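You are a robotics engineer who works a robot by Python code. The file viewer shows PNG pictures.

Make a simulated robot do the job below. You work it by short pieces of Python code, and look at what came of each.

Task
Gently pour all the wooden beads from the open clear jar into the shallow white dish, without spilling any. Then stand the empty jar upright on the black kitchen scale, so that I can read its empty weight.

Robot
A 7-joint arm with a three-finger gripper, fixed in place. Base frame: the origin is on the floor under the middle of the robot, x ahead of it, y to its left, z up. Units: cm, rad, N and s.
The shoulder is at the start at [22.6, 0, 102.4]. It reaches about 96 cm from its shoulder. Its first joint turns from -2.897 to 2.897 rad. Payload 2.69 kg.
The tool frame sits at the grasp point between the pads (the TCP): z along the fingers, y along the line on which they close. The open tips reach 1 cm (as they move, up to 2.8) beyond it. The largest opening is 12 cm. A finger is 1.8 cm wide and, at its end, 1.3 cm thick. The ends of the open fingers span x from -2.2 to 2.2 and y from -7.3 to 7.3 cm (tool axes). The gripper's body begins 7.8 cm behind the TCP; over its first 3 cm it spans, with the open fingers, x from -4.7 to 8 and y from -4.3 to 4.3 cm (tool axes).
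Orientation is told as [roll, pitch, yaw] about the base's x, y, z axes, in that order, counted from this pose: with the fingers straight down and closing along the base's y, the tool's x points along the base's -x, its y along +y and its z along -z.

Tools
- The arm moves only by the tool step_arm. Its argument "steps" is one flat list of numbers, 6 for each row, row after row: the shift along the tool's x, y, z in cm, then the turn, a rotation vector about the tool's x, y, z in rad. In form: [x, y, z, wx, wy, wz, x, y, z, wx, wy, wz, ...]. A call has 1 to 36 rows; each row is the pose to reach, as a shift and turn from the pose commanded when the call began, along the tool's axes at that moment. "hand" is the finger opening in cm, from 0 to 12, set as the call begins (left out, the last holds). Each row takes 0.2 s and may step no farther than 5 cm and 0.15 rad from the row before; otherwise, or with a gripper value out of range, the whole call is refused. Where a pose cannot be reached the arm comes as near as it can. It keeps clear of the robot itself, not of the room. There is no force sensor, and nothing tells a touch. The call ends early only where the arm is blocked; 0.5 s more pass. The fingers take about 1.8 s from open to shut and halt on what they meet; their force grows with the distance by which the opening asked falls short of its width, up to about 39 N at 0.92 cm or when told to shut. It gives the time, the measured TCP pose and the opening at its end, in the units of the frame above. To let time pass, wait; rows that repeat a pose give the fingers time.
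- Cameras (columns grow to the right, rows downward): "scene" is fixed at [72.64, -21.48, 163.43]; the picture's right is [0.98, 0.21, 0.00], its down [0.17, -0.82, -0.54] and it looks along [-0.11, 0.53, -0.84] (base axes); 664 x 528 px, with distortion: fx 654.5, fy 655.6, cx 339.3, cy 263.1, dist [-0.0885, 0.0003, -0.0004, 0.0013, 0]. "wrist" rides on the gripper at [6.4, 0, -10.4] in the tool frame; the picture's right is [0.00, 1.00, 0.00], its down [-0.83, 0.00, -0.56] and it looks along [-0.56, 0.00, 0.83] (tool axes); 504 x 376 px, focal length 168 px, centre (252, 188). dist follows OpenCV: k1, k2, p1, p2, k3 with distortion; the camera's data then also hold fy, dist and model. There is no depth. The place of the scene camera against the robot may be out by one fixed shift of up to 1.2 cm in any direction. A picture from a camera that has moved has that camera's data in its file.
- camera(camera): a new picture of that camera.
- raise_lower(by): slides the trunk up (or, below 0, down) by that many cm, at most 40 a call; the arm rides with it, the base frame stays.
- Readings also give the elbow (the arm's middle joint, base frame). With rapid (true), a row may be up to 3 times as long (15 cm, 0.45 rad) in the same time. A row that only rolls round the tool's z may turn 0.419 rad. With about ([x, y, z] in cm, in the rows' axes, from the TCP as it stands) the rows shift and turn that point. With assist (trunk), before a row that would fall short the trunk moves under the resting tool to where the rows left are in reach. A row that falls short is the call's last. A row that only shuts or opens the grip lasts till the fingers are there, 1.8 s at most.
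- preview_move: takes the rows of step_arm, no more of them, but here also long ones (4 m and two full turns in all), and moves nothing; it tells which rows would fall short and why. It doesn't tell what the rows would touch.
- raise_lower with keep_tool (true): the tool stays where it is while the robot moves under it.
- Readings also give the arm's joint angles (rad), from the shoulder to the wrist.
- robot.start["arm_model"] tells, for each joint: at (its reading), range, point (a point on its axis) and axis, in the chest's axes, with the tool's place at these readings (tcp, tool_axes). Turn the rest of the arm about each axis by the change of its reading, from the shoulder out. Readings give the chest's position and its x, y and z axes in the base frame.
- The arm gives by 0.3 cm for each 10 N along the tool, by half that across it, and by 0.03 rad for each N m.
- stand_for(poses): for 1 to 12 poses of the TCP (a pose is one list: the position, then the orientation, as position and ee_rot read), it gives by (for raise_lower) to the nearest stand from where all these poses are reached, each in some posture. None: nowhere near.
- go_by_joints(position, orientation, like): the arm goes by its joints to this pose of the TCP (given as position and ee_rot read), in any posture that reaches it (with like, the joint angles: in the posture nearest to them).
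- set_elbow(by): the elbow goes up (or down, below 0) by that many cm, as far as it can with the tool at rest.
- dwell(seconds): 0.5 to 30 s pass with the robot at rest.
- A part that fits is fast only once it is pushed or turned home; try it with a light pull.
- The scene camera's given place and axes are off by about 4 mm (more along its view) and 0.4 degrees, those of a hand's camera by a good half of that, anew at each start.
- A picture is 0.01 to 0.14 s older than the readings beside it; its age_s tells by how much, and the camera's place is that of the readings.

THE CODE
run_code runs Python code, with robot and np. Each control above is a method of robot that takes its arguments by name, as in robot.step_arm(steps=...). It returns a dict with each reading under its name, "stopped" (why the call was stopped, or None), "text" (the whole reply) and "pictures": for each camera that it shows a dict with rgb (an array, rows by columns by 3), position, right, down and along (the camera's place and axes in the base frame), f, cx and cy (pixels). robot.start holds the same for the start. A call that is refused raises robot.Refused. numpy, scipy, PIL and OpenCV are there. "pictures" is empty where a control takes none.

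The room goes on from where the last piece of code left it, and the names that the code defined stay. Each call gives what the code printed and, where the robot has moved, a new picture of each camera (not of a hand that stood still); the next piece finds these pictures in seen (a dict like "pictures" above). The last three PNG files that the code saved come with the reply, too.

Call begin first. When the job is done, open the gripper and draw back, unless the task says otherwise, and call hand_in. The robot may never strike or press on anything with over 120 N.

Request:
begin()

```text
The code runs in /workdir/runs/start0.
t: 0.0
position: [47.29, 15.43, 117.81]
ee_rot: [0.002, 0.0, 0.0]
opening: 12.02
joint angles: [0.663, 2.131, -0.778, 1.861, -0.717, 2.011, -1.503]
elbow: [47.27, -15.81, 123.64]
trunk travel left (down, up): [-60.1, 1.3]
chest position: [12.57, -0.03, 102.43]
chest axes: [[1.0, 0.0, 0.0], [0.0, 1.0, 0.0], [0.0, 0.0, 1.0]]
at 0 s; pictures: scene, wrist
```

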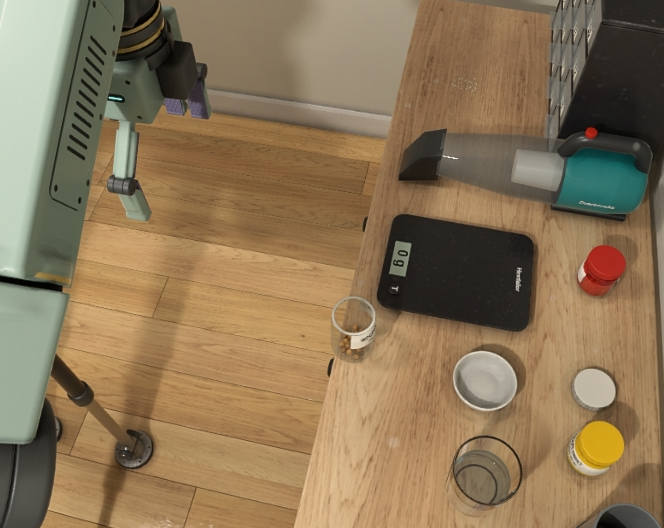

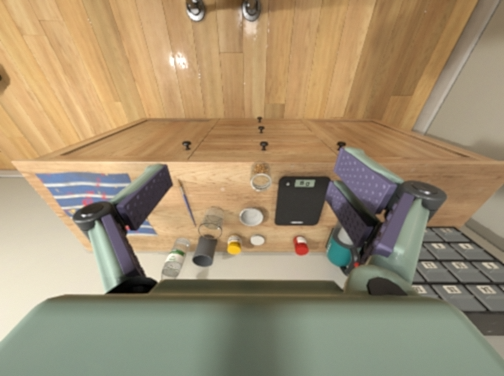

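```python
import numpy as np, cv2
from PIL import Image
s=robot.start
for k,v in s.items():
    if k!='pictures': print(k,v)
for k,v in s['pictures'].items():
    print(k,{a:b for a,b in v.items() if a!='rgb'})
def crop(p,box,z,name):
    im=Image.fromarray(p['rgb']).crop(box); im=im.resize((im.width*z,im.height*z),Image.BICUBIC); im.save(name)
crop(s['pictures']['scene'],(300,200,560,528),4,'a.png')
crop(s['pictures']['wrist'],(170,140,350,290),6,'b.png')
```

```text
stopped None
text t: 0.0
position: [47.29, 15.43, 117.81]
ee_rot: [0.002, 0.0, 0.0]
opening: 12.02
joint angles: [0.663, 2.131, -0.778, 1.861, -0.717, 2.011, -1.503]
elbow: [47.27, -15.81, 123.64]
trunk travel left (down, up): [-60.1, 1.3]
chest position: [12.57, -0.03, 102.43]
chest axes: [[1.0, 0.0, 0.0], [0.0, 1.0, 0.0], [0.0, 0.0, 1.0]]
t 0.0
position [47.29, 15.43, 117.81]
ee_rot [0.002, 0.0, 0.0]
opening 12.02
joint angles [0.663, 2.131, -0.778, 1.861, -0.717, 2.011, -1.503]
elbow [47.27, -15.81, 123.64]
trunk travel left (down, up) [-60.1, 1.3]
chest position [12.57, -0.03, 102.43]
chest axes [[1.0, 0.0, 0.0], [0.0, 1.0, 0.0], [0.0, 0.0, 1.0]]
arm_model {'at': [0.66392, 2.13157, -0.77911, 1.86, -0.71768, 2.00992, -1.50308], 'range': [[-2.86234, 2.86234], [-1.15192, 2.16421], [-2.56563, 2.56563], [0.03491, 2.56563], [-2.86234, 2.86234], [-2.00713, 2.00713], [-3.00197, 3.00197]], 'point': [[10.0, 0.0, 10.0], [10.0, 0.0, 0.0], [17.2, -5.64, 5.74], [34.49, -16.01, 21.27], [36.18, -6.58, 28.58], [34.69, 15.51, 39.01], [34.68, 15.52, 32.01]], 'axis': [[0.0, 0.0, -1.0], [-0.6162, -0.7876, 0.0], [0.667, -0.5218, 0.5319], [-0.7328, -0.3301, 0.595], [-0.0609, 0.9027, 0.4259], [-0.9977, -0.0673, 0.0], [-0.0001, 0.0008, -1.0]], 'slides': [False, False, False, False, False, False, False], 'tcp': [34.68, 15.53, 15.47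], 'tool_axes': [[-1.0, 0.0004, 0.0001], [0.0004, 1.0, 0.0008], [-0.0001, 0.0008, -1.0]]}
scene {'position': array([ 72.64, -21.48, 163.43]), 'right': array([0.9783, 0.2072, 0.    ]), 'down': array([ 0.1745, -0.8237, -0.5395]), 'along': array([-0.1118,  0.5278, -0.842 ]), 'f': 654.5, 'cx': 339.3, 'cy': 263.1, 'fy': 655.6, 'dist': array([-0.0885,  0.0003, -0.0004,  0.0013,  0.    ]), 'model': 'radial', 'age_s': 0.095}
wrist {'position': array([ 40.92,  15.51, 128.2 ]), 'right': array([-2.9e-03,  1.0e+00,  5.0e-04]), 'down': array([0.8316, 0.0021, 0.5554]), 'along': array([ 0.5554,  0.002 , -0.8316]), 'f': 167.6, 'cx': 252.0, 'cy': 188.0, 'age_s': 0.1}
at 0 s; pictures: a.png, b.png
```

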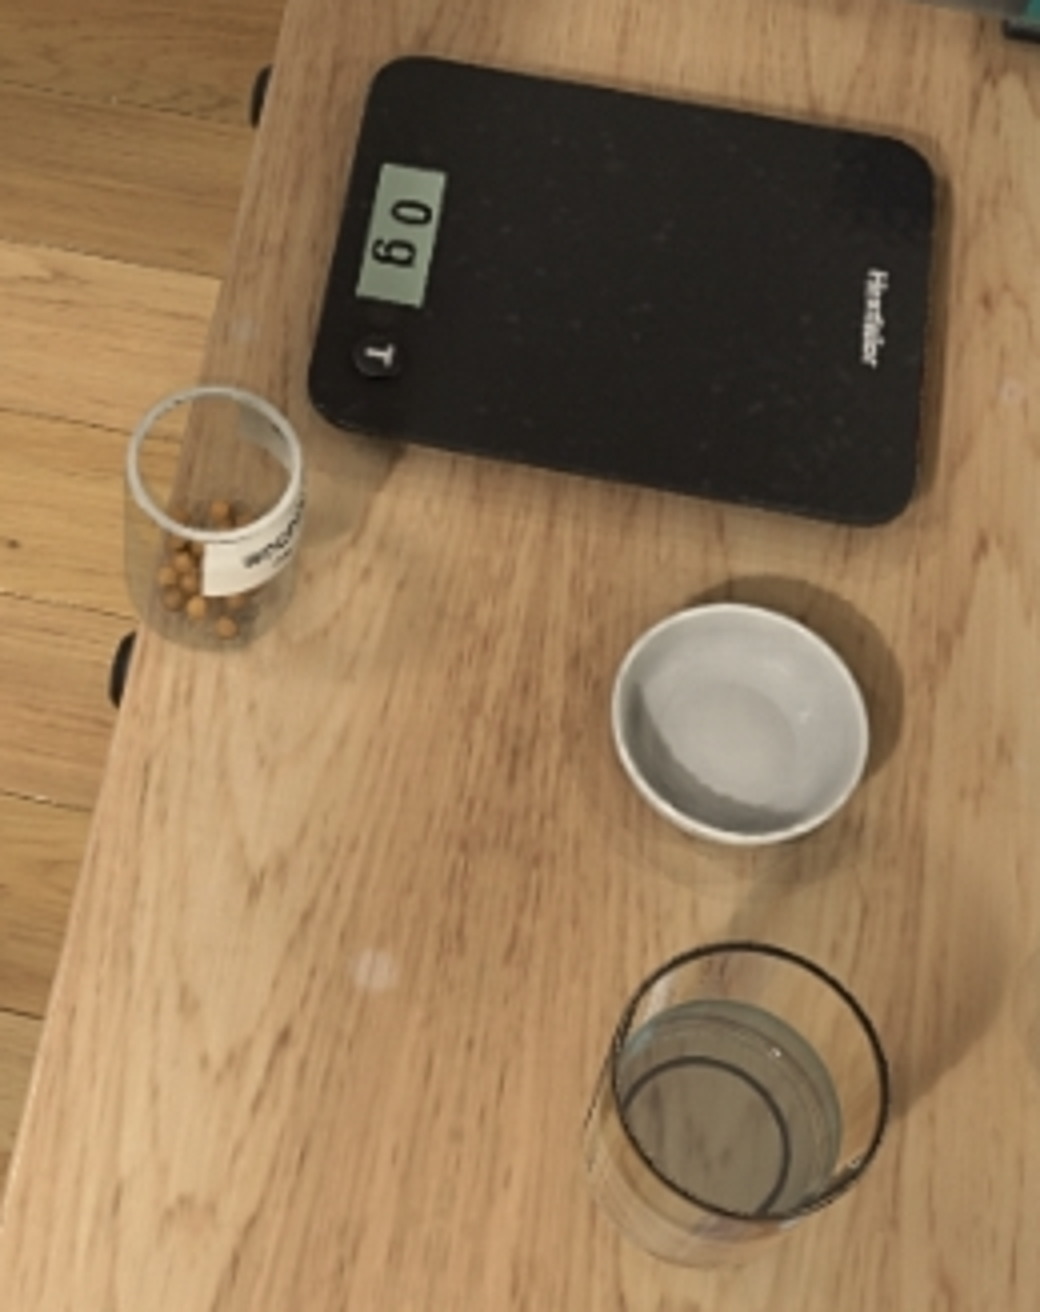

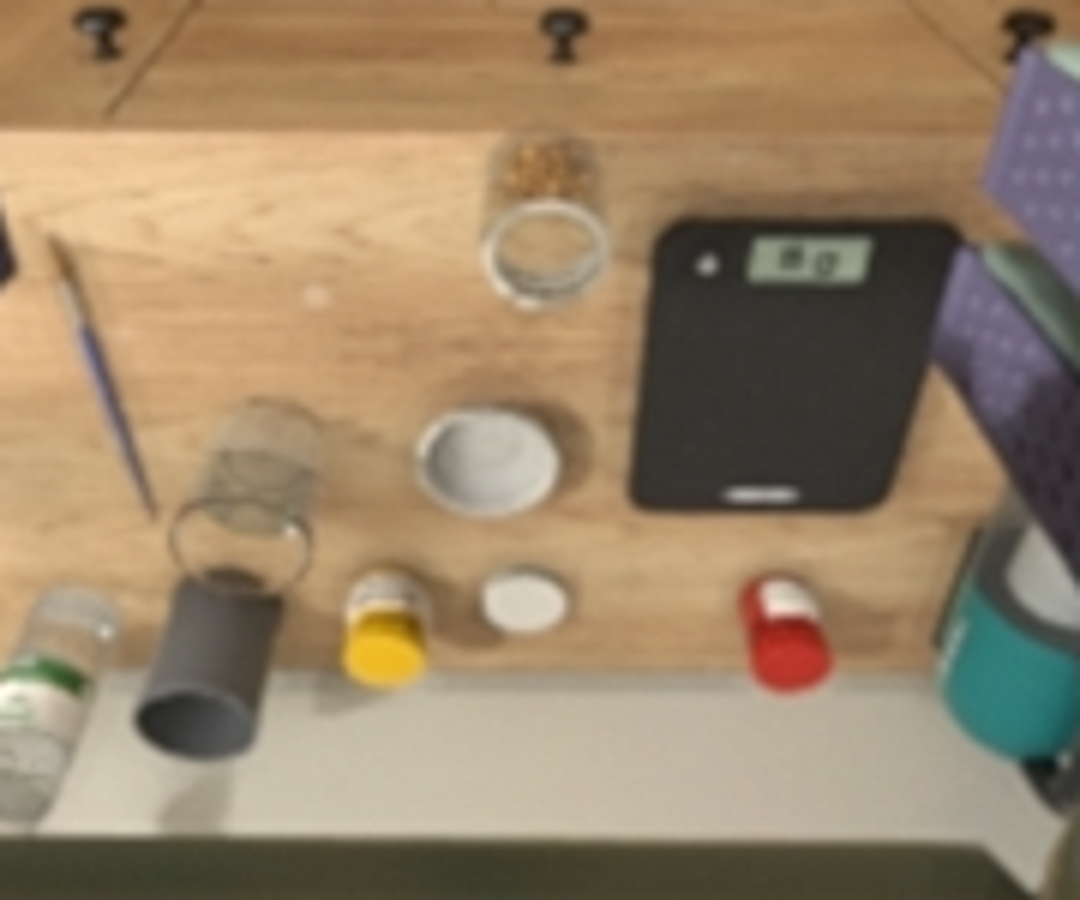

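```python
from scipy.spatial.transform import Rotation as Rot
def ray(p,u,v):
    fy=p.get('fy',p['f'])
    if 'dist' in p and p['dist'] is not None:
        K=np.array([[p['f'],0,p['cx']],[0,fy,p['cy']],[0,0,1]])
        x,y=cv2.undistortPoints(np.array([[[u,v]]],float),K,np.array(p['dist']))[0,0]
    else: x,y=(u-p['cx'])/p['f'],(v-p['cy'])/fy
    d=x*np.array(p['right'])+y*np.array(p['down'])+np.array(p['along'])
    return np.array(p['position'],float),d/np.linalg.norm(d)
def proj(p,X):
    X=np.atleast_2d(X)-np.array(p['position'])
    c=np.c_[X@p['right'],X@p['down'],X@p['along']]
    K=np.array([[p['f'],0,p['cx']],[0,p.get('fy',p['f']),p['cy']],[0,0,1]])
    d=np.array(p['dist']) if 'dist' in p else np.zeros(5)
    return cv2.projectPoints(c,np.zeros(3),np.zeros(3),K,d)[0][:,0]
def tri(*rays):
    A=np.zeros((3,3));b=np.zeros(3)
    for o,d in rays:
        M=np.eye(3)-np.outer(d,d);A+=M;b+=M@o
    X=np.linalg.solve(A,b)
    return X.round(2),[round(float(np.linalg.norm(np.cross(X-o,d))),2) for o,d in rays]
def onz(p,u,v,z):
    o,d=ray(p,u,v);return o+d*(z-o[2])/d[2]
S0=s['pictures']['scene'];W0=s['pictures']['wrist']
def sp(a,b):return (300+a/4-.5,200+b/4-.5)
def wp(a,b):return (170+a/6-.5,140+b/6-.5)
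for n,a,b in [('jar rim',(215,463),(547,252)),('dish rim',(740,722),(489,461)),('T',(378,356),(708,264)),('disp',(402,235),(810,260)),('logo',(875,318),(761,495)),('spot',(373,970),(317,295)),('glass rim',(750,1080),(241,545)),('beads',(205,580),(545,175))]:
    print(n,tri(ray(S0,*sp(*a)),ray(W0,*wp(*b))))
print('lid',tri(ray(S0,594,388),ray(W0,*wp(525,601))))
print('yellow',tri(ray(S0,601,443),ray(W0,*wp(385,655))))
print('red',tri(ray(S0,606,263),ray(W0,*wp(792,660))))
```

```text
jar rim (array([65.93, 18.24, 87.68]), [0.23, 0.23])
dish rim (array([84.55, 15.36, 82.05]), [0.1, 0.1])
T (array([70.43, 27.36, 81.3 ]), [0.0, 0.0])
disp (array([70.45, 33.09, 80.79]), [0.03, 0.03])
logo (array([88.2 , 32.91, 81.16]), [0.07, 0.07])
spot (array([73.93,  5.36, 79.46]), [0.19, 0.19])
glass rim (array([84.86,  1.36, 88.71]), [0.2, 0.2])
beads (array([65.93, 18.26, 79.35]), [0.07, 0.07])
lid (array([99.67, 17.91, 80.45]), [0.07, 0.07])
yellow (array([98.97,  8.35, 85.54]), [0.08, 0.08])
red (array([99.93, 35.86, 84.99]), [0.16, 0.16])
at 0 s; pictures: none, as the robot has not moved
```

```python
from scipy.optimize import least_squares
AM=s['arm_model'];qa=np.array(AM['at']);RG=np.array(AM['range']);PT=np.array(AM['point']);AX=np.array(AM['axis']);AX/=np.linalg.norm(AX,axis=1)[:,None]
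R0=np.diag([-1.,1,-1])
def rv(v):return Rot.from_rotvec(v).as_matrix()
def fk(q,chest=(12.57,-0.03,102.43)):
    R=np.eye(3);t=np.array(chest,float);pts=[]
    for i in range(7):
        pts.append(R@PT[i]+t)
        Ri=rv(AX[i]*(q[i]-qa[i]));ti=PT[i]-Ri@PT[i]
        t=R@ti+t;R=R@Ri
    return R@np.array(AM['tcp'])+t,R@np.array(AM['tool_axes']).T,np.array(pts)
def e2R(e):return Rot.from_euler('xyz',e).as_matrix()@R0
def R2e(R):return Rot.from_matrix(R@R0.T).as_euler('xyz')
def ik(p,R,q0,chest=(12.57,-0.03,102.43),w=0.3):
    q0=np.clip(q0,RG[:,0]+1e-3,RG[:,1]-1e-3)
    def f(q):
        a,B,_=fk(q,chest);return np.r_[a-p,30*Rot.from_matrix(B@R.T).as_rotvec(),w*(q-q0)]
    r=least_squares(f,q0,bounds=(RG[:,0],RG[:,1]));return r.x,np.linalg.norm(r.fun[:6])
def side(az,dn):
    # fingers point along azimuth az, dn degrees below horizontal, camera on top
    az,dn=np.radians([az,dn])
    z=np.array([np.cos(az)*np.cos(dn),np.sin(az)*np.cos(dn),-np.sin(dn)])
    x=np.array([np.cos(az)*np.sin(dn),np.sin(az)*np.sin(dn),np.cos(dn)])
    return np.c_[x,np.cross(z,x),z]
print(fk(qa))
q=qa.copy();q[6]+=np.pi
np.set_printoptions(precision=2,suppress=True,linewidth=150)
for az in (0,20,40,60):
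  for dn in (15,30):
    for cz in (102.4,90,80):
        qq,e=ik(np.array([66,18.2,84]),side(az,dn),q,(12.57,0,cz));print(az,dn,cz,qq,round(e,2),fk(qq,(12.57,0,cz))[2][3])
```

```text
(array([ 47.25,  15.5 , 117.9 ]), array([[-1.e+00,  4.e-04, -1.e-04],
       [ 4.e-04,  1.e+00,  8.e-04],
       [ 1.e-04,  8.e-04, -1.e+00]]), array([[ 2.2570e+01, -3.0000e-02,  1.1243e+02],
       [ 2.2570e+01, -3.0000e-02,  1.0243e+02],
       [ 2.9770e+01, -5.6700e+00,  1.0817e+02],
       [ 4.7060e+01, -1.6040e+01,  1.2370e+02],
       [ 4.8750e+01, -6.6100e+00,  1.3101e+02],
       [ 4.7260e+01,  1.5480e+01,  1.4144e+02],
       [ 4.7250e+01,  1.5490e+01,  1.3444e+02]]))
0 15 102.4 [ 0.32  1.87 -2.16  2.48 -2.86  1.88  2.33] 0.02 [ 56.77  -8.06 110.99]
0 15 90 [ 0.52  2.06 -1.73  2.56 -2.56  1.78  2.15] 0.01 [ 52.18 -12.9  106.29]
0 15 80 [ 0.69  2.16 -1.35  2.5  -2.29  1.67  1.96] 0.01 [ 47.43 -16.12 100.75]
0 30 102.4 [ 0.49  1.82 -1.91  2.48 -2.61  1.68  2.12] 0.02 [ 55.18 -13.52 110.29]
0 30 90 [ 0.63  2.   -1.5   2.48 -2.24  1.63  1.95] 0.01 [ 51.06 -16.3  105.21]
0 30 80 [ 0.73  2.11 -1.21  2.38 -1.98  1.6   1.77] 0.01 [ 47.26 -17.73  99.6 ]
20 15 102.4 [ 0.27  2.16 -2.27  2.55 -2.86  1.54  2.45] 4.78 [ 53.31  -5.58 120.64]
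20 15 90 [ 0.83  1.78 -1.61  2.57 -2.81  1.34  1.7 ] 2.73 [ 48.89 -23.75  97.19]
20 15 80 [ 0.91  1.82 -1.22  2.57 -2.44  1.35  1.53] 0.72 [ 46.32 -25.42  89.92]
20 30 102.4 [ 0.81  1.66 -1.85  2.56 -2.84  1.31  1.69] 0.02 [ 49.78 -23.73 104.59]
20 30 90 [ 0.88  1.76 -1.4   2.56 -2.37  1.34  1.52] 0.01 [ 47.74 -24.89  97.43]
20 30 80 [ 0.89  1.84 -1.09  2.45 -2.05  1.37  1.36] 0.01 [ 46.54 -24.66  91.23]
40 15 102.4 [ 1.36  0.93 -1.89  2.51 -2.86  0.75  0.64] 0.03 [ 31.8  -26.79  79.91]
40 15 90 [ 1.14  1.29 -1.48  2.57 -2.58  0.88  0.92] 0.86 [ 40.27 -30.04  80.36]
40 15 80 [ 1.04  1.42 -1.13  2.54 -2.25  1.02  0.92] 0.01 [ 43.35 -29.35  76.11]
40 30 102.4 [ 1.11  1.38 -1.75  2.51 -2.65  0.89  1.  ] 0.02 [ 41.43 -29.93  94.85]
40 30 90 [ 1.05  1.5  -1.33  2.52 -2.2   1.03  0.92] 0.01 [ 43.34 -29.57  88.24]
40 30 80 [ 0.97  1.58 -1.03  2.41 -1.9   1.17  0.84] 0.01 [ 45.33 -28.03  82.16]
60 15 102.4 [ 1.29  1.28 -1.85  2.35 -2.13  0.28  0.16] 0.02 [ 35.17 -31.95  91.05]
60 15 90 [ 1.22  1.17 -1.41  2.42 -1.86  0.67  0.12] 0.02 [ 37.29 -30.19  76.56]
60 15 80 [ 1.02  1.17 -1.02  2.37 -1.74  0.94  0.21] 0.01 [ 42.82 -27.37  67.77]
60 30 102.4 [ 1.19  1.36 -1.7   2.36 -2.01  0.6   0.23] 0.01 [ 38.77 -31.32  94.34]
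60 30 90 [ 1.09  1.29 -1.26  2.37 -1.75  0.96  0.21] 0.01 [ 41.73 -29.36  81.1 ]
60 30 80 [ 0.93  1.35 -0.94  2.27 -1.6   1.18  0.27] 0.01 [ 46.18 -26.76  74.1 ]
at 0 s; pictures: none, as the robot has not moved
```

```python
from scipy.spatial.transform import Slerp
ST={'p':np.array(s['position'],float),'R':e2R(s['ee_rot']),'r':s}
def rows_for(poses,p0,R0_):
    out=[]
    for p,R in poses:
        out+=list(R0_.T@(p-p0))+list(Rot.from_matrix(R0_.T@R).as_rotvec())
    return [float(x) for x in out]
def interp(p0,Ra,p1,Rb,dl=2.,da=0.08,ease=True):
    w=Rot.from_matrix(Ra.T@Rb).as_rotvec();n=max(np.linalg.norm(p1-p0)/dl,np.linalg.norm(w)/da)
    n=int(np.ceil(max(n*(1.5 if ease else 1),1)))
    ts=np.arange(1,n+1)/n
    if ease: ts=ts*ts*(3-2*ts)
    return [(p0+(p1-p0)*t,Ra@rv(w*t)) for t in ts]
def show(r):
    print('t',r['t'],'pos',r['position'],'rot',r['ee_rot'],'open',r['opening'],'q',r['joint angles'],'elb',r['elbow'],'chest',r['chest position'],'stop',r['stopped'])
def run(poses,hand=None,quiet=False):
    for i in range(0,len(poses),36):
        ch=poses[i:i+36];kw={} if hand is None else {'hand':hand}
        r=robot.step_arm(steps=rows_for(ch,ST['p'],ST['R']),**kw);ST['r']=r
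        ST['p'],ST['R']=ch[-1][0].copy(),ch[-1][1].copy()
        ep=np.linalg.norm(np.array(r['position'])-ST['p']);ea=np.linalg.norm(Rot.from_matrix(e2R(r['ee_rot']).T@ST['R']).as_rotvec())
        if not quiet: show(r);print('   err',round(ep,2),round(ea,3))
        if r['stopped'] or ep>0.8 or ea>0.05:
            print(r['text']);raise RuntimeError('off')
    return r
def move(p,R=None,hand=None,**k):
    R=ST['R'] if R is None else R
    return run(interp(ST['p'],ST['R'],np.array(p,float),R,**k),hand)
def prev(poses):
    r=robot.preview_move(steps=rows_for(poses,ST['p'],ST['R']));print(r['text']);return r
def sync(r):
    ST['p']=np.array(r['position'],float);ST['R']=e2R(r['ee_rot']);ST['r']=r
pA=np.array([55,15.4,116.]);
P=[(ST['p']+(pA-ST['p'])*t,ST['R']@rv([0,0,(np.pi-0.002)*t])) for t in np.linspace(0,1,25)[1:]]
prev(P)
P2=interp(*P[-1],np.array([68,17,103.]),side(0,50),dl=3,da=0.12)
print(len(P2));prev(P[3::4]+P2)
```

```text
every row is in reach
10
every row is in reach
at 0 s; pictures: scene, wrist
```

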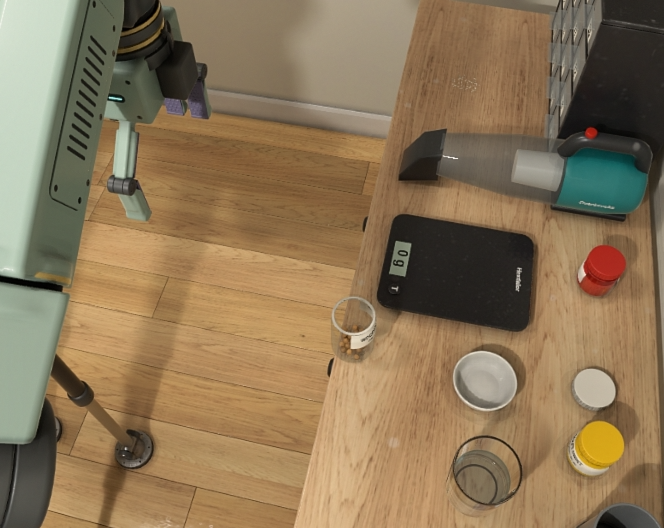

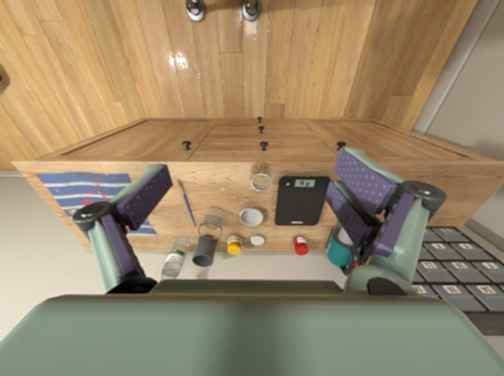

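```python
run(P);run(P2)
V=[]
def snap(name=None):
    w=robot.camera(camera='wrist')['pictures']['wrist'];V.append(w);return w
w=snap();crop(w,(100,40,400,300),4,'a.png')
```

```text
t 5.3 pos [55.01, 15.54, 115.98] rot [-0.001, -0.002, 3.137] open 12.02 q [0.696, 2.169, -0.972, 1.744, -0.82, 1.941, 1.389] elb [46.32, -16.04, 124.38] chest [12.56, -0.03, 102.47] stop None
   err 0.14 0.007
t 7.7 pos [67.83, 17.04, 102.89] rot [0.003, 0.698, -3.141] open 12.02 q [0.705, 1.969, -1.201, 2.183, -1.735, 1.609, 1.534] elb [49.73, -18.55, 117.38] chest [12.58, -0.03, 102.43] stop None
   err 0.21 0.003
at 8 s; pictures: scene, wrist, a.png
```

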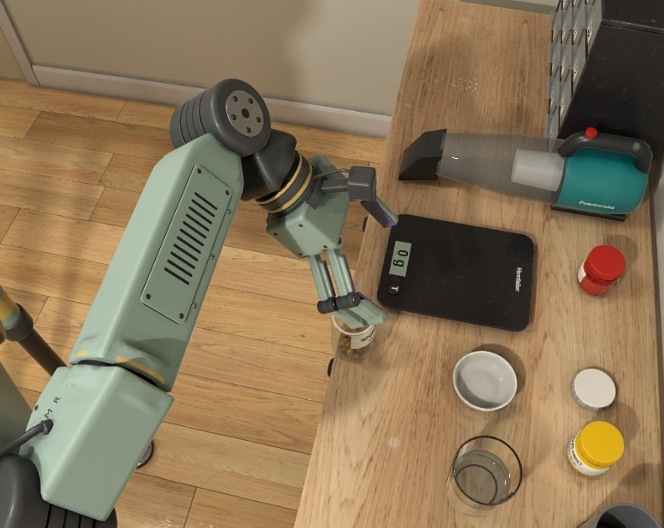

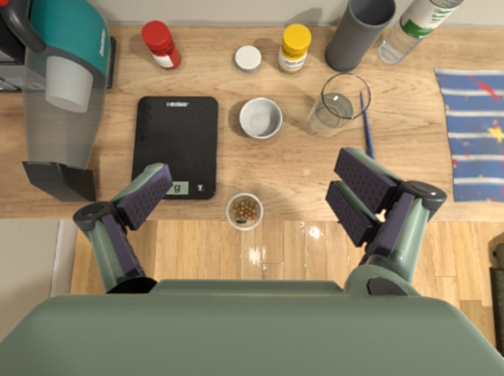

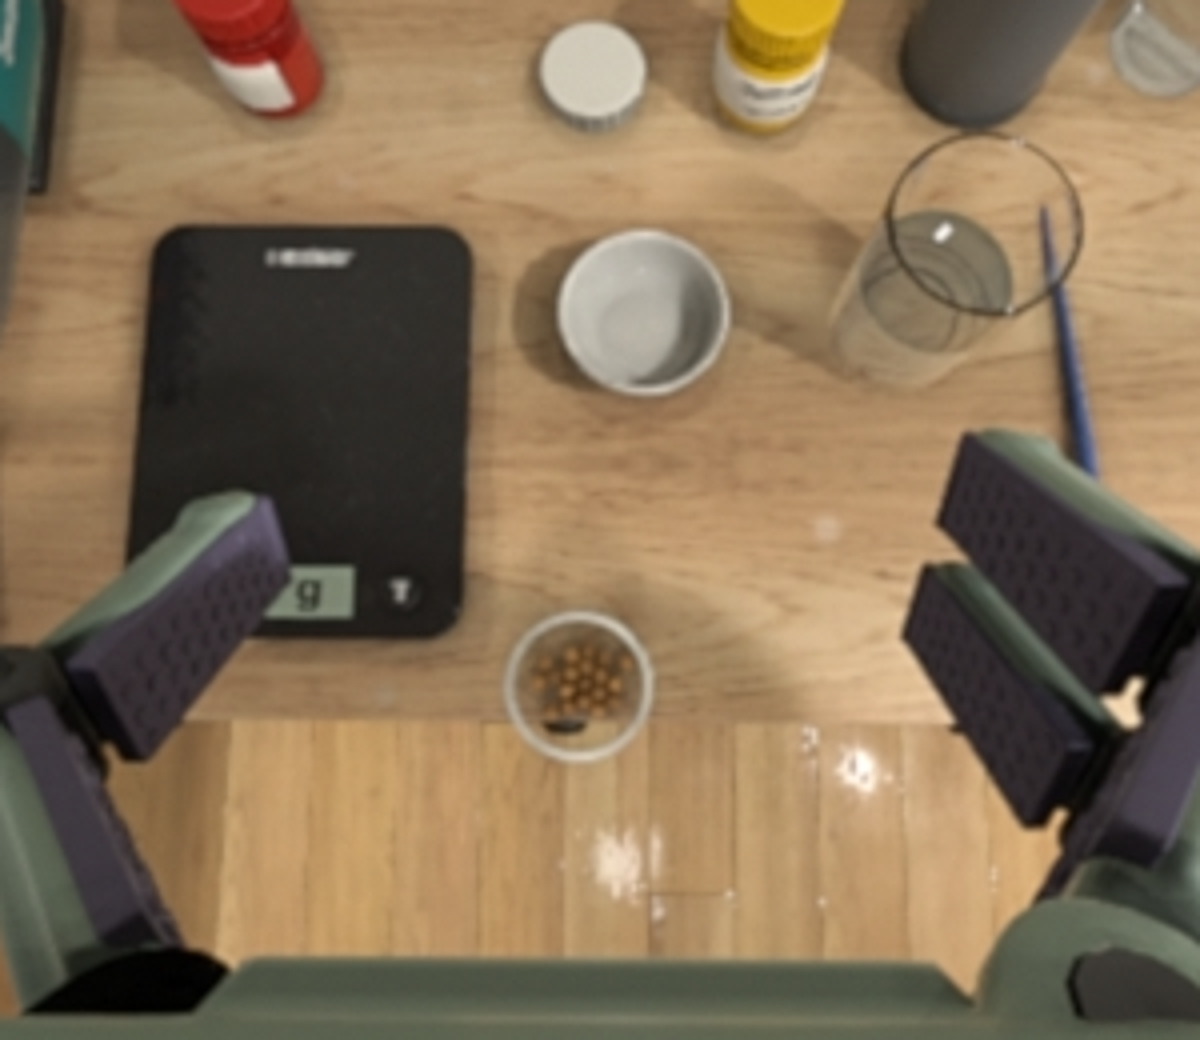

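```python
move([84,17,98],side(0,58));w=snap();crop(w,(130,60,380,290),4,'a.png')
move([75,17,94],side(0,45));w=snap();crop(w,(130,60,380,290),4,'b.png')
```

```text
t 10.7 pos [83.96, 17.22, 98.11] rot [0.008, 0.554, -3.14] open 12.02 q [0.517, 1.845, -1.422, 1.641, -1.794, 1.471, 1.154] elb [54.2, -14.37, 112.73] chest [12.53, 0.04, 102.52] stop None
   err 0.25 0.009
t 12.6 pos [74.87, 17.09, 94.08] rot [0.003, 0.787, -3.139] open 12.02 q [0.66, 1.84, -1.48, 2.152, -2.087, 1.468, 1.567] elb [52.22, -18.6, 112.5] chest [12.53, 0.04, 102.52] stop None
   err 0.18 0.003
at 13 s; pictures: scene, wrist, a.png, b.png
```

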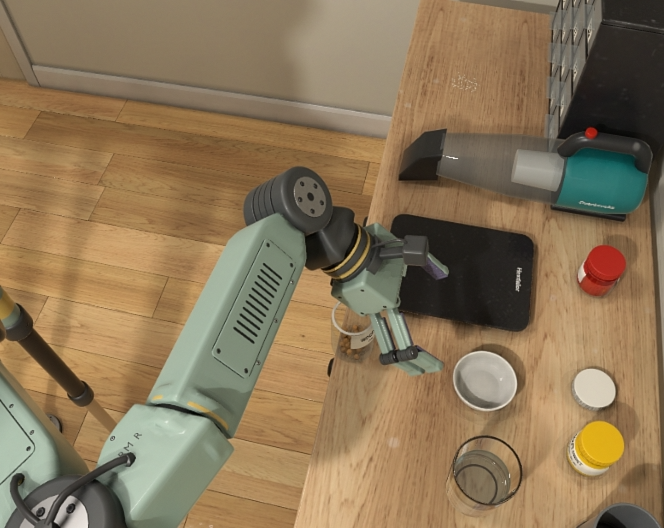

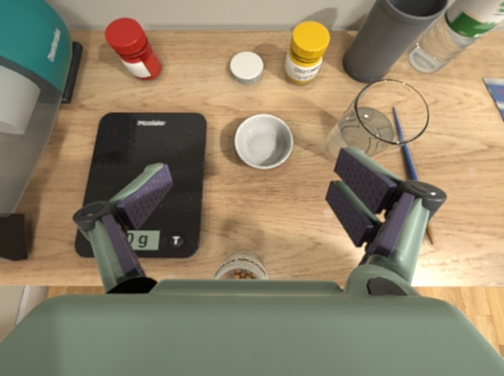

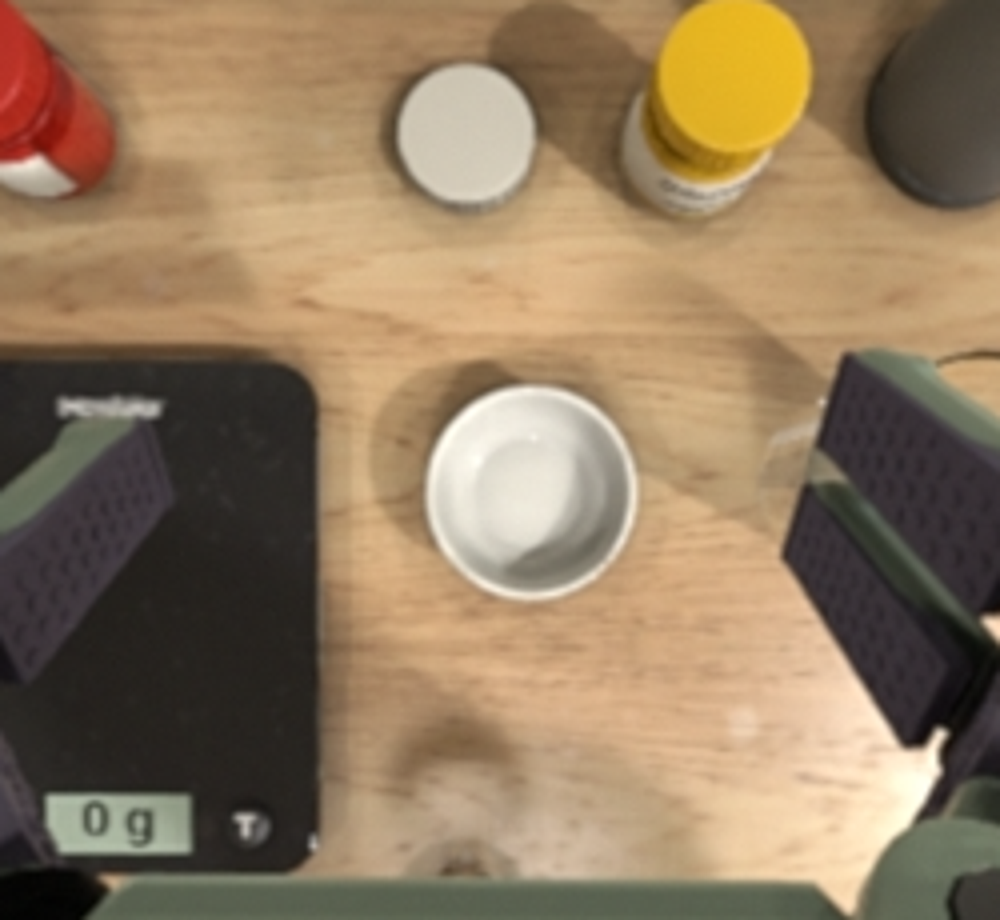

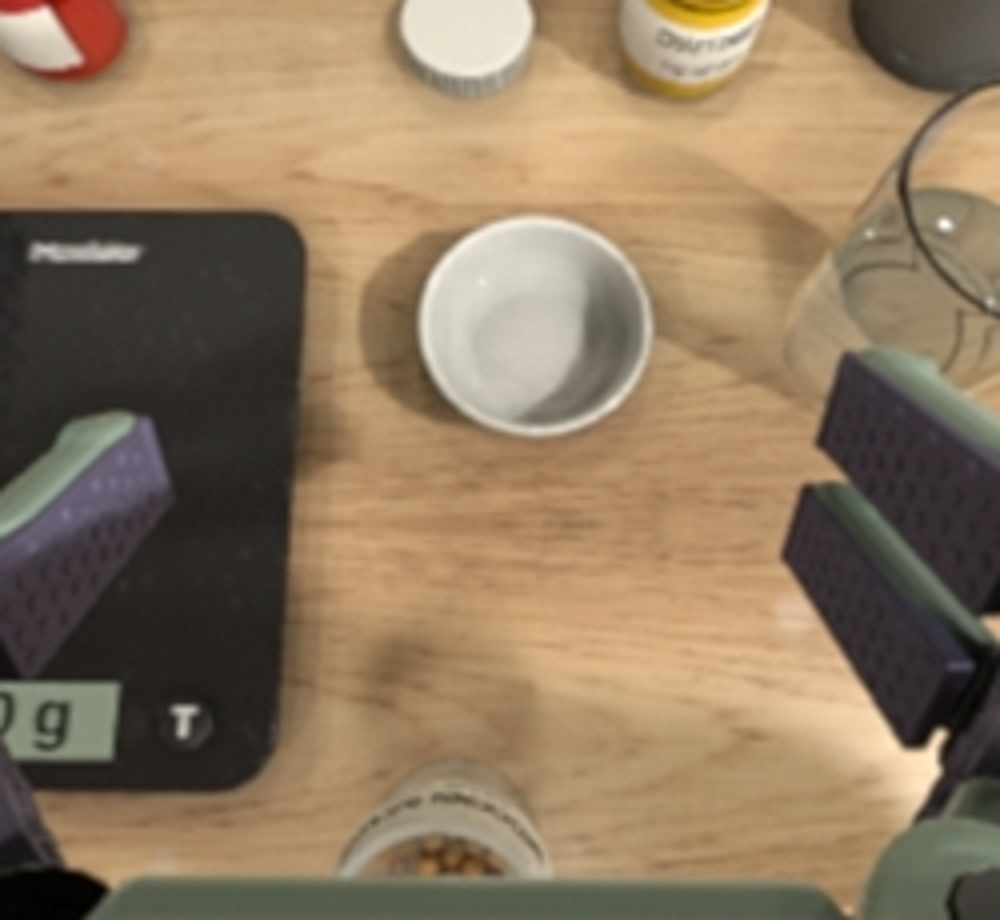

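```python
move([62,18,95],side(0,35));w=snap();crop(w,(150,70,350,290),4,'a.png')
move([57,18,92],side(0,22));
move([57,18,84],side(0,18));w=snap();crop(w,(150,70,350,290),4,'b.png')
```

```text
t 15.1 pos [62.02, 18.14, 95.04] rot [0.004, 0.959, -3.136] open 12.02 q [0.6, 1.909, -1.433, 2.55, -2.154, 1.745, 1.951] elb [52.52, -16.39, 114.86] chest [12.53, 0.04, 102.52] stop None
   err 0.15 0.003
t 15.7 pos [61.74, 18.19, 94.72] rot [-0.002, 0.975, 3.136] open 12.02 q [0.578, 1.913, -1.452, 2.559, -2.173, 1.768, 1.986] elb [53.0, -15.43, 114.73] chest [12.53, 0.04, 102.52] stop None
   err 5.47 0.212
t: 15.7
position: [61.74, 18.19, 94.72]
ee_rot: [-0.002, 0.975, 3.136]
opening: 12.02
joint angles: [0.578, 1.913, -1.452, 2.559, -2.173, 1.768, 1.986]
elbow: [53.0, -15.43, 114.73]
out of reach, approached as far as the arm can: row 2 (row 2: joint 4 at its end (1 is at the shoulder); short by 1.7 cm and 0.07 rad)
joints allow a turn about the tool's z of: [1.222, -5.061]
trunk travel left (down, up): [-60.1, 1.3]
chest position: [12.53, 0.04, 102.52]
chest axes: [[1.0, 0.0, 0.0], [0.0, 1.0, 0.0], [0.0, 0.0, 1.0]]
Traceback (most recent call last):
  File "code7", line 3, in <module>
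    move([57,18,92],side(0,22));
    ~~~~^^^^^^^^^^^^^^^^^^^^^^^
  File "code4", line 29, in move
    return run(interp(ST['p'],ST['R'],np.array(p,float),R,**k),hand)
  File "code4", line 25, in run
    print(r['text']);raise RuntimeError('off')
                     ^^^^^^^^^^^^^^^^^^^^^^^^^
RuntimeError: off
at 16 s; pictures: scene, wrist, a.png
```

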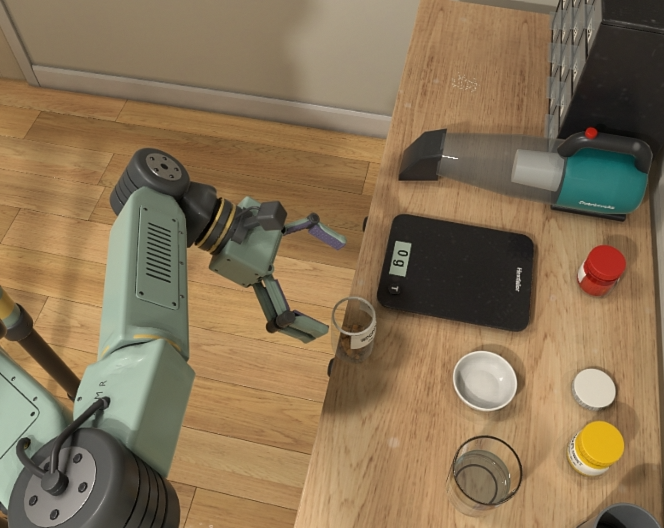

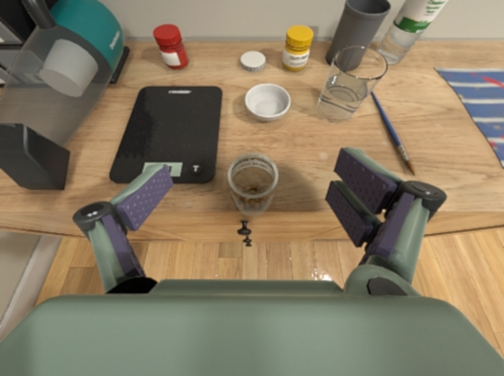

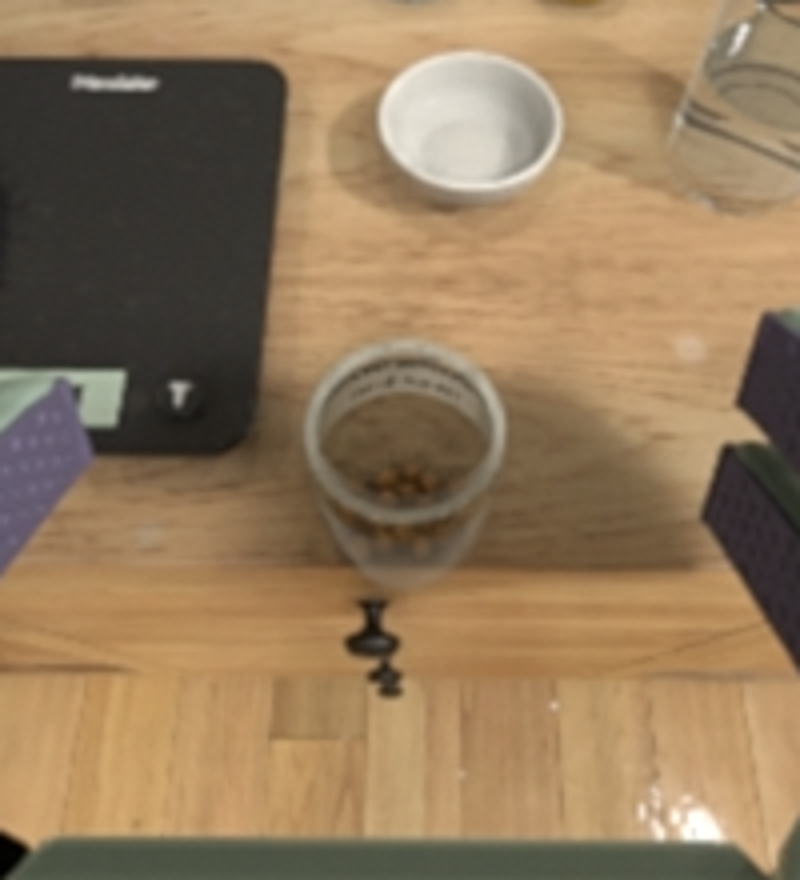

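```python
sync(robot.dwell(seconds=0.5))
def cp(box,z,pts):return [(box[0]+a/z-.5,box[1]+b/z-.5) for a,b in pts]
def fitcirc(obs,x0):
    def f(x):
        out=[]
        for p,pts in obs:
            for u,v in pts:
                X=onz(p,u,v,x[2]);out.append(np.hypot(X[0]-x[0],X[1]-x[1])-x[3])
        return out
    r=least_squares(f,x0);return r.x,np.std(r.fun)
dish=[(V[0],cp((100,40),4,[(558,314),(731,312),(644,229),(644,396)])),
(V[1],cp((130,60),4,[(426,493),(638,491),(531,384),(531,601)])),
(V[2],cp((130,60),4,[(418,326),(654,326),(536,214),(536,437)])),
(V[3],cp((150,70),4,[(377,124),(563,124),(470,52),(470,196)]))]
print('dish',fitcirc(dish,[84.5,15.4,82,4.5]))
print('dish scene',fitcirc(dish+[(S0,cp((300,200),4,[(612,712),(869,735),(730,601),(752,845)]))],[84.5,15.4,82,4.5]))
jar=[(V[0],cp((100,40),4,[(504,686),(655,686),(580,611),(580,763)])),
(V[3],cp((150,70),4,[(304,435),(508,432),(406,340),(406,525)])),(W0,cp((170,140),6,[(483,254),(611,254),(547,199),(547,306)]))]
print('jar',fitcirc(jar,[66,18,87.7,3]))
print('jar scene',fitcirc(jar+[(S0,cp((300,200),4,[(127,462),(304,465),(215,386),(215,543)]))],[66,18,87.7,3]))
def R_(p,box,z,a,b):return ray(p,*cp(box,z,[(a,b)])[0])
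print('spot',tri(R_(V[0],(100,40),4,826,528),R_(V[1],(130,60),4,741,722),R_(V[2],(130,60),4,793,615),R_(V[3],(150,70),4,689,348),R_(W0,(170,140),6,317,295)))
print('T',tri(R_(V[0],(100,40),4,400,590),R_(V[1],(130,60),4,246,826),R_(V[2],(130,60),4,184,721),R_(V[3],(150,70),4,181,394)))
print('logo',tri(R_(V[0],(100,40),4,310,257),R_(V[1],(130,60),4,111,408),R_(V[2],(130,60),4,87,252),R_(V[3],(150,70),4,115,82)))
print('dishfloor',tri(R_(V[1],(130,60),4,527,492),R_(V[2],(130,60),4,529,349),R_(V[3],(150,70),4,466,152)))
for z in (78.5,79,79.5):
    print(z,'edge',onz(V[0],400,40+720/4,z),onz(V[3],150+600/4,70+569/4,z),onz(S0,332,380,z))
crop(seen['wrist'],(210,135,295,230),10,'a.png')
crop(S0,(315,285,395,375),11,'b.png')
crop(V[0],(215,180,275,240),14,'c.png')
```

```text
dish (array([83.85, 15.35, 83.04,  4.39]), np.float64(0.07244699498343697))
dish scene (array([84.11, 15.3 , 82.76,  4.42]), np.float64(0.18524816067018))
jar (array([65.39, 18.16, 88.55,  2.95]), np.float64(0.08822359885338107))
jar scene (array([65.69, 18.2 , 88.04,  2.98]), np.float64(0.20716281199708794))
spot (array([73.38,  5.48, 80.08]), [0.11, 0.06, 0.13, 0.07, 0.12])
T (array([69.74, 27.29, 82.41]), [0.1, 0.06, 0.17, 0.08])
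logo (array([87.32, 32.83, 82.06]), [0.12, 0.06, 0.14, 0.02])
dishfloor (array([83.81, 15.44, 81.11]), [0.09, 0.19, 0.13])
78.5 edge [ 63.19 -14.98  78.5 ] [63.55  9.94 78.5 ] [64.35 12.74 78.5 ]
79 edge [ 63.23 -14.53  79.  ] [63.44 10.09 79.  ] [64.4  12.54 79.  ]
79.5 edge [ 63.27 -14.09  79.5 ] [63.32 10.24 79.5 ] [64.45 12.34 79.5 ]
at 16 s; pictures: scene, wrist, a.png, b.png, c.png
```

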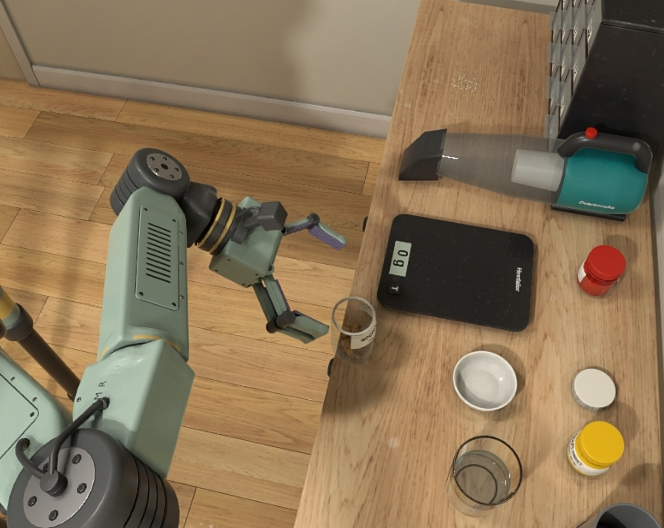

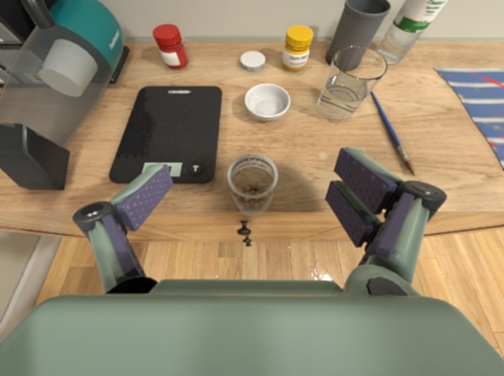

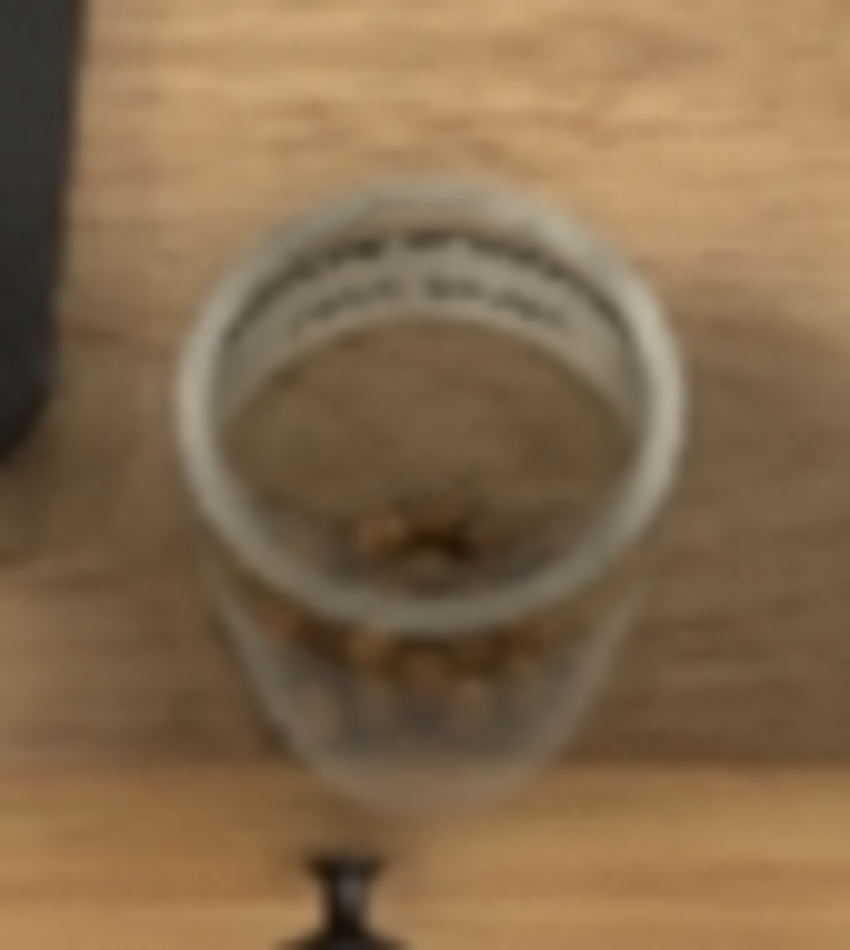

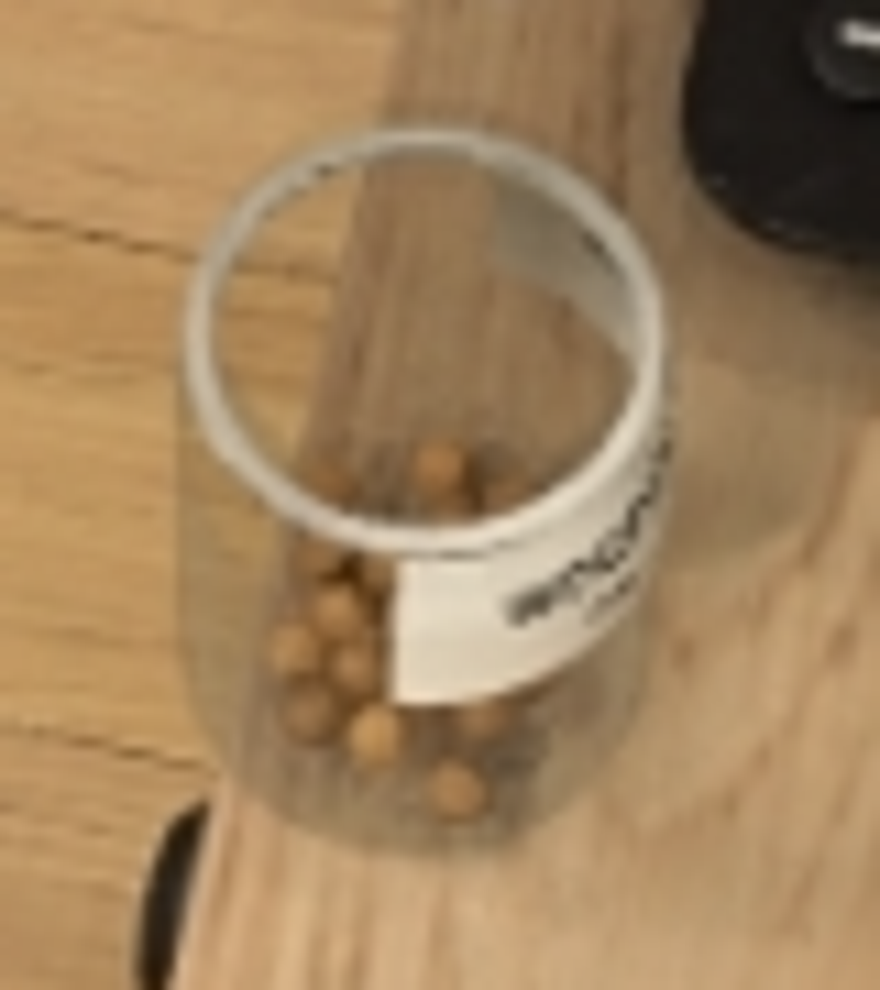

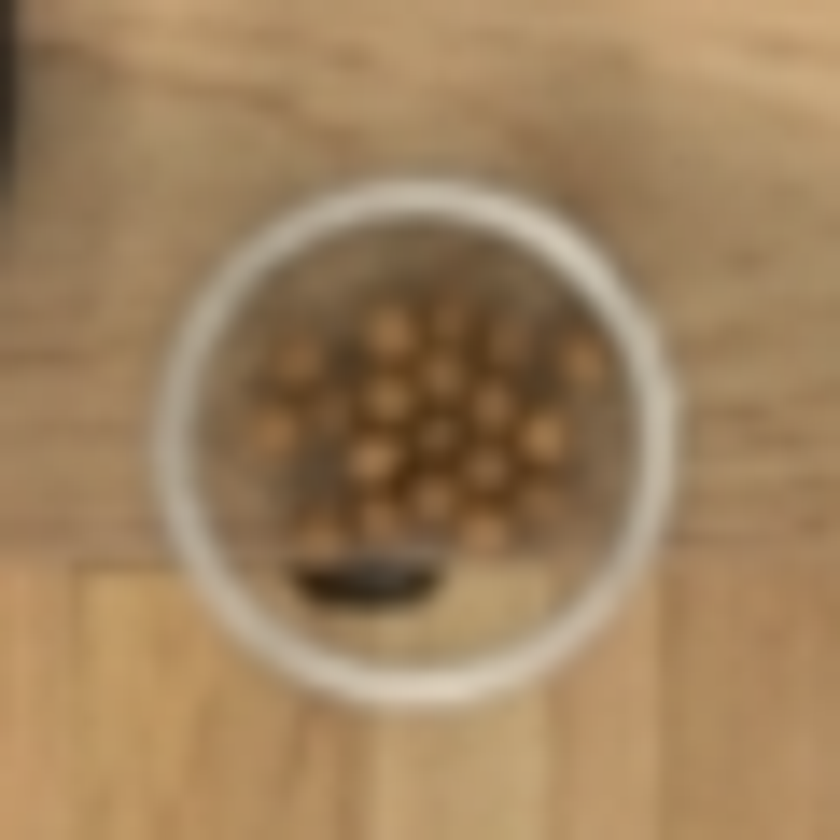

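```python
JAR=np.array([65.45,18.17]);DISH=np.array([83.85,15.35]);DN=20
def Rz(d):return rv([0,0,np.radians(d)])
def pourR(th,az):return side(az,DN+th)
q=np.array(ST['r']['joint angles'])
seq=[([64.5,18.2,92],side(-4,30)),([65.2,18.2,88],side(-5,23)),([*JAR,84.5],side(-5,DN)),([67,18.2,87],side(-5,DN)),([74,17,92],side(-5,DN)),([75,16,94],pourR(35,0)),([76,16,94],pourR(65,0)),
([78,16,94],pourR(68,60)),([80,16,94],pourR(68,120)),([84,16,94],pourR(70,180)),([89.5,15.4,88],pourR(80,180)),([89.5,15.4,87],pourR(95,180)),([88,15.4,88],pourR(115,180)),([86,15.4,88],pourR(135,180))]
for p,R in seq:
    q,e=ik(np.array(p,float),R,q);print(p,q,round(e,2),fk(q)[2][3])
prev([(np.array(p,float),R) for p,R in seq[:7]])
```

```text
[64.5, 18.2, 92] [ 0.51  1.89 -1.63  2.5  -2.34  1.8   2.06] 0.0 [ 54.12 -13.73 113.63]
[65.2, 18.2, 88] [ 0.41  1.85 -1.86  2.49 -2.58  1.88  2.19] 0.0 [ 55.92 -10.88 111.28]
[np.float64(65.45), np.float64(18.17), 84.5] [ 0.35  1.8  -2.02  2.46 -2.73  1.92  2.25] 0.0 [ 56.96  -9.16 108.97]
[67, 18.2, 87] [ 0.39  1.84 -1.94  2.45 -2.68  1.87  2.2 ] 0.0 [ 56.18 -10.42 110.85]
[74, 17, 92] [ 0.53  1.93 -1.82  2.33 -2.61  1.64  2.05] 0.0 [ 53.62 -14.26 114.35]
[75, 16, 94] [ 0.67  1.8  -1.41  2.05 -1.9   1.5   1.41] 0.01 [ 52.2  -18.89 111.08]
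[76, 16, 94] [ 0.49  1.73 -1.34  1.57 -1.49  1.76  1.1 ] 0.0 [ 55.39 -13.83 108.82]
[78, 16, 94] [ 0.44  1.69 -1.32  1.43 -1.48  1.8  -0.04] 0.01 [ 56.22 -12.21 107.74]
[80, 16, 94] [ 0.39  1.69 -1.31  1.29 -1.5   1.84 -1.16] 0.01 [ 56.9  -10.28 107.43]
[84, 16, 94] [ 0.29  1.71 -1.35  1.09 -1.55  1.83 -2.33] 0.01 [ 57.62  -6.91 108.16]
[89.5, 15.4, 88] [ 0.3   1.64 -1.42  1.09 -1.71  1.61 -2.37] 0.0 [ 57.88  -7.32 105.32]
[89.5, 15.4, 87] [ 0.44  1.6  -1.45  1.41 -1.92  1.45 -2.17] 0.0 [ 56.6  -12.2  103.89]
[88, 15.4, 88] [ 0.57  1.56 -1.5   1.76 -2.31  1.36 -1.9 ] 0.0 [ 54.71 -16.62 102.15]
[86, 15.4, 88] [ 0.65  1.48 -1.63  1.99 -2.81  1.36 -1.66] 0.0 [ 53.22 -18.9   98.78]
every row is in reach
at 16 s; pictures: scene, wrist
```

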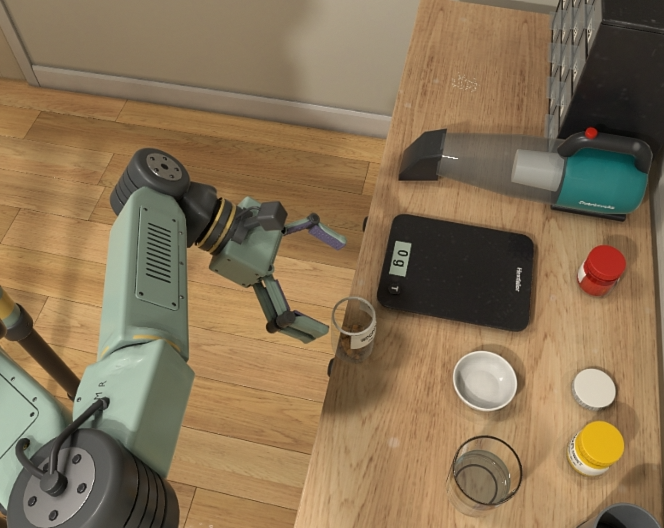

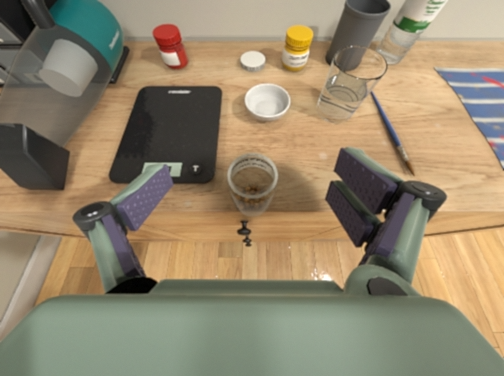

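```python
move([64.3,18.2,92],side(-4,30),dl=1.2,da=0.05)
w=snap()
move([64.6,18.2,88],side(-4,24),dl=1.2,da=0.05)
w=snap();crop(w,(160,80,345,280),5,'a.png');crop(V[-2],(160,80,345,280),5,'b.png')
```

```text
t 17.7 pos [64.33, 18.29, 92.02] rot [0.01, 1.051, 3.08] open 12.02 q [0.504, 1.902, -1.63, 2.51, -2.334, 1.805, 2.073] elb [54.47, -13.21, 113.84] chest [12.53, 0.04, 102.52] stop None
   err 0.1 0.006
t 19.4 pos [64.44, 18.29, 88.14] rot [0.006, 1.154, 3.076] open 12.02 q [0.412, 1.871, -1.862, 2.515, -2.557, 1.866, 2.203] elb [55.91, -10.57, 112.2] chest [12.49, -0.04, 102.55] stop None
   err 0.23 0.003
at 19 s; pictures: scene, wrist, a.png, b.png
```

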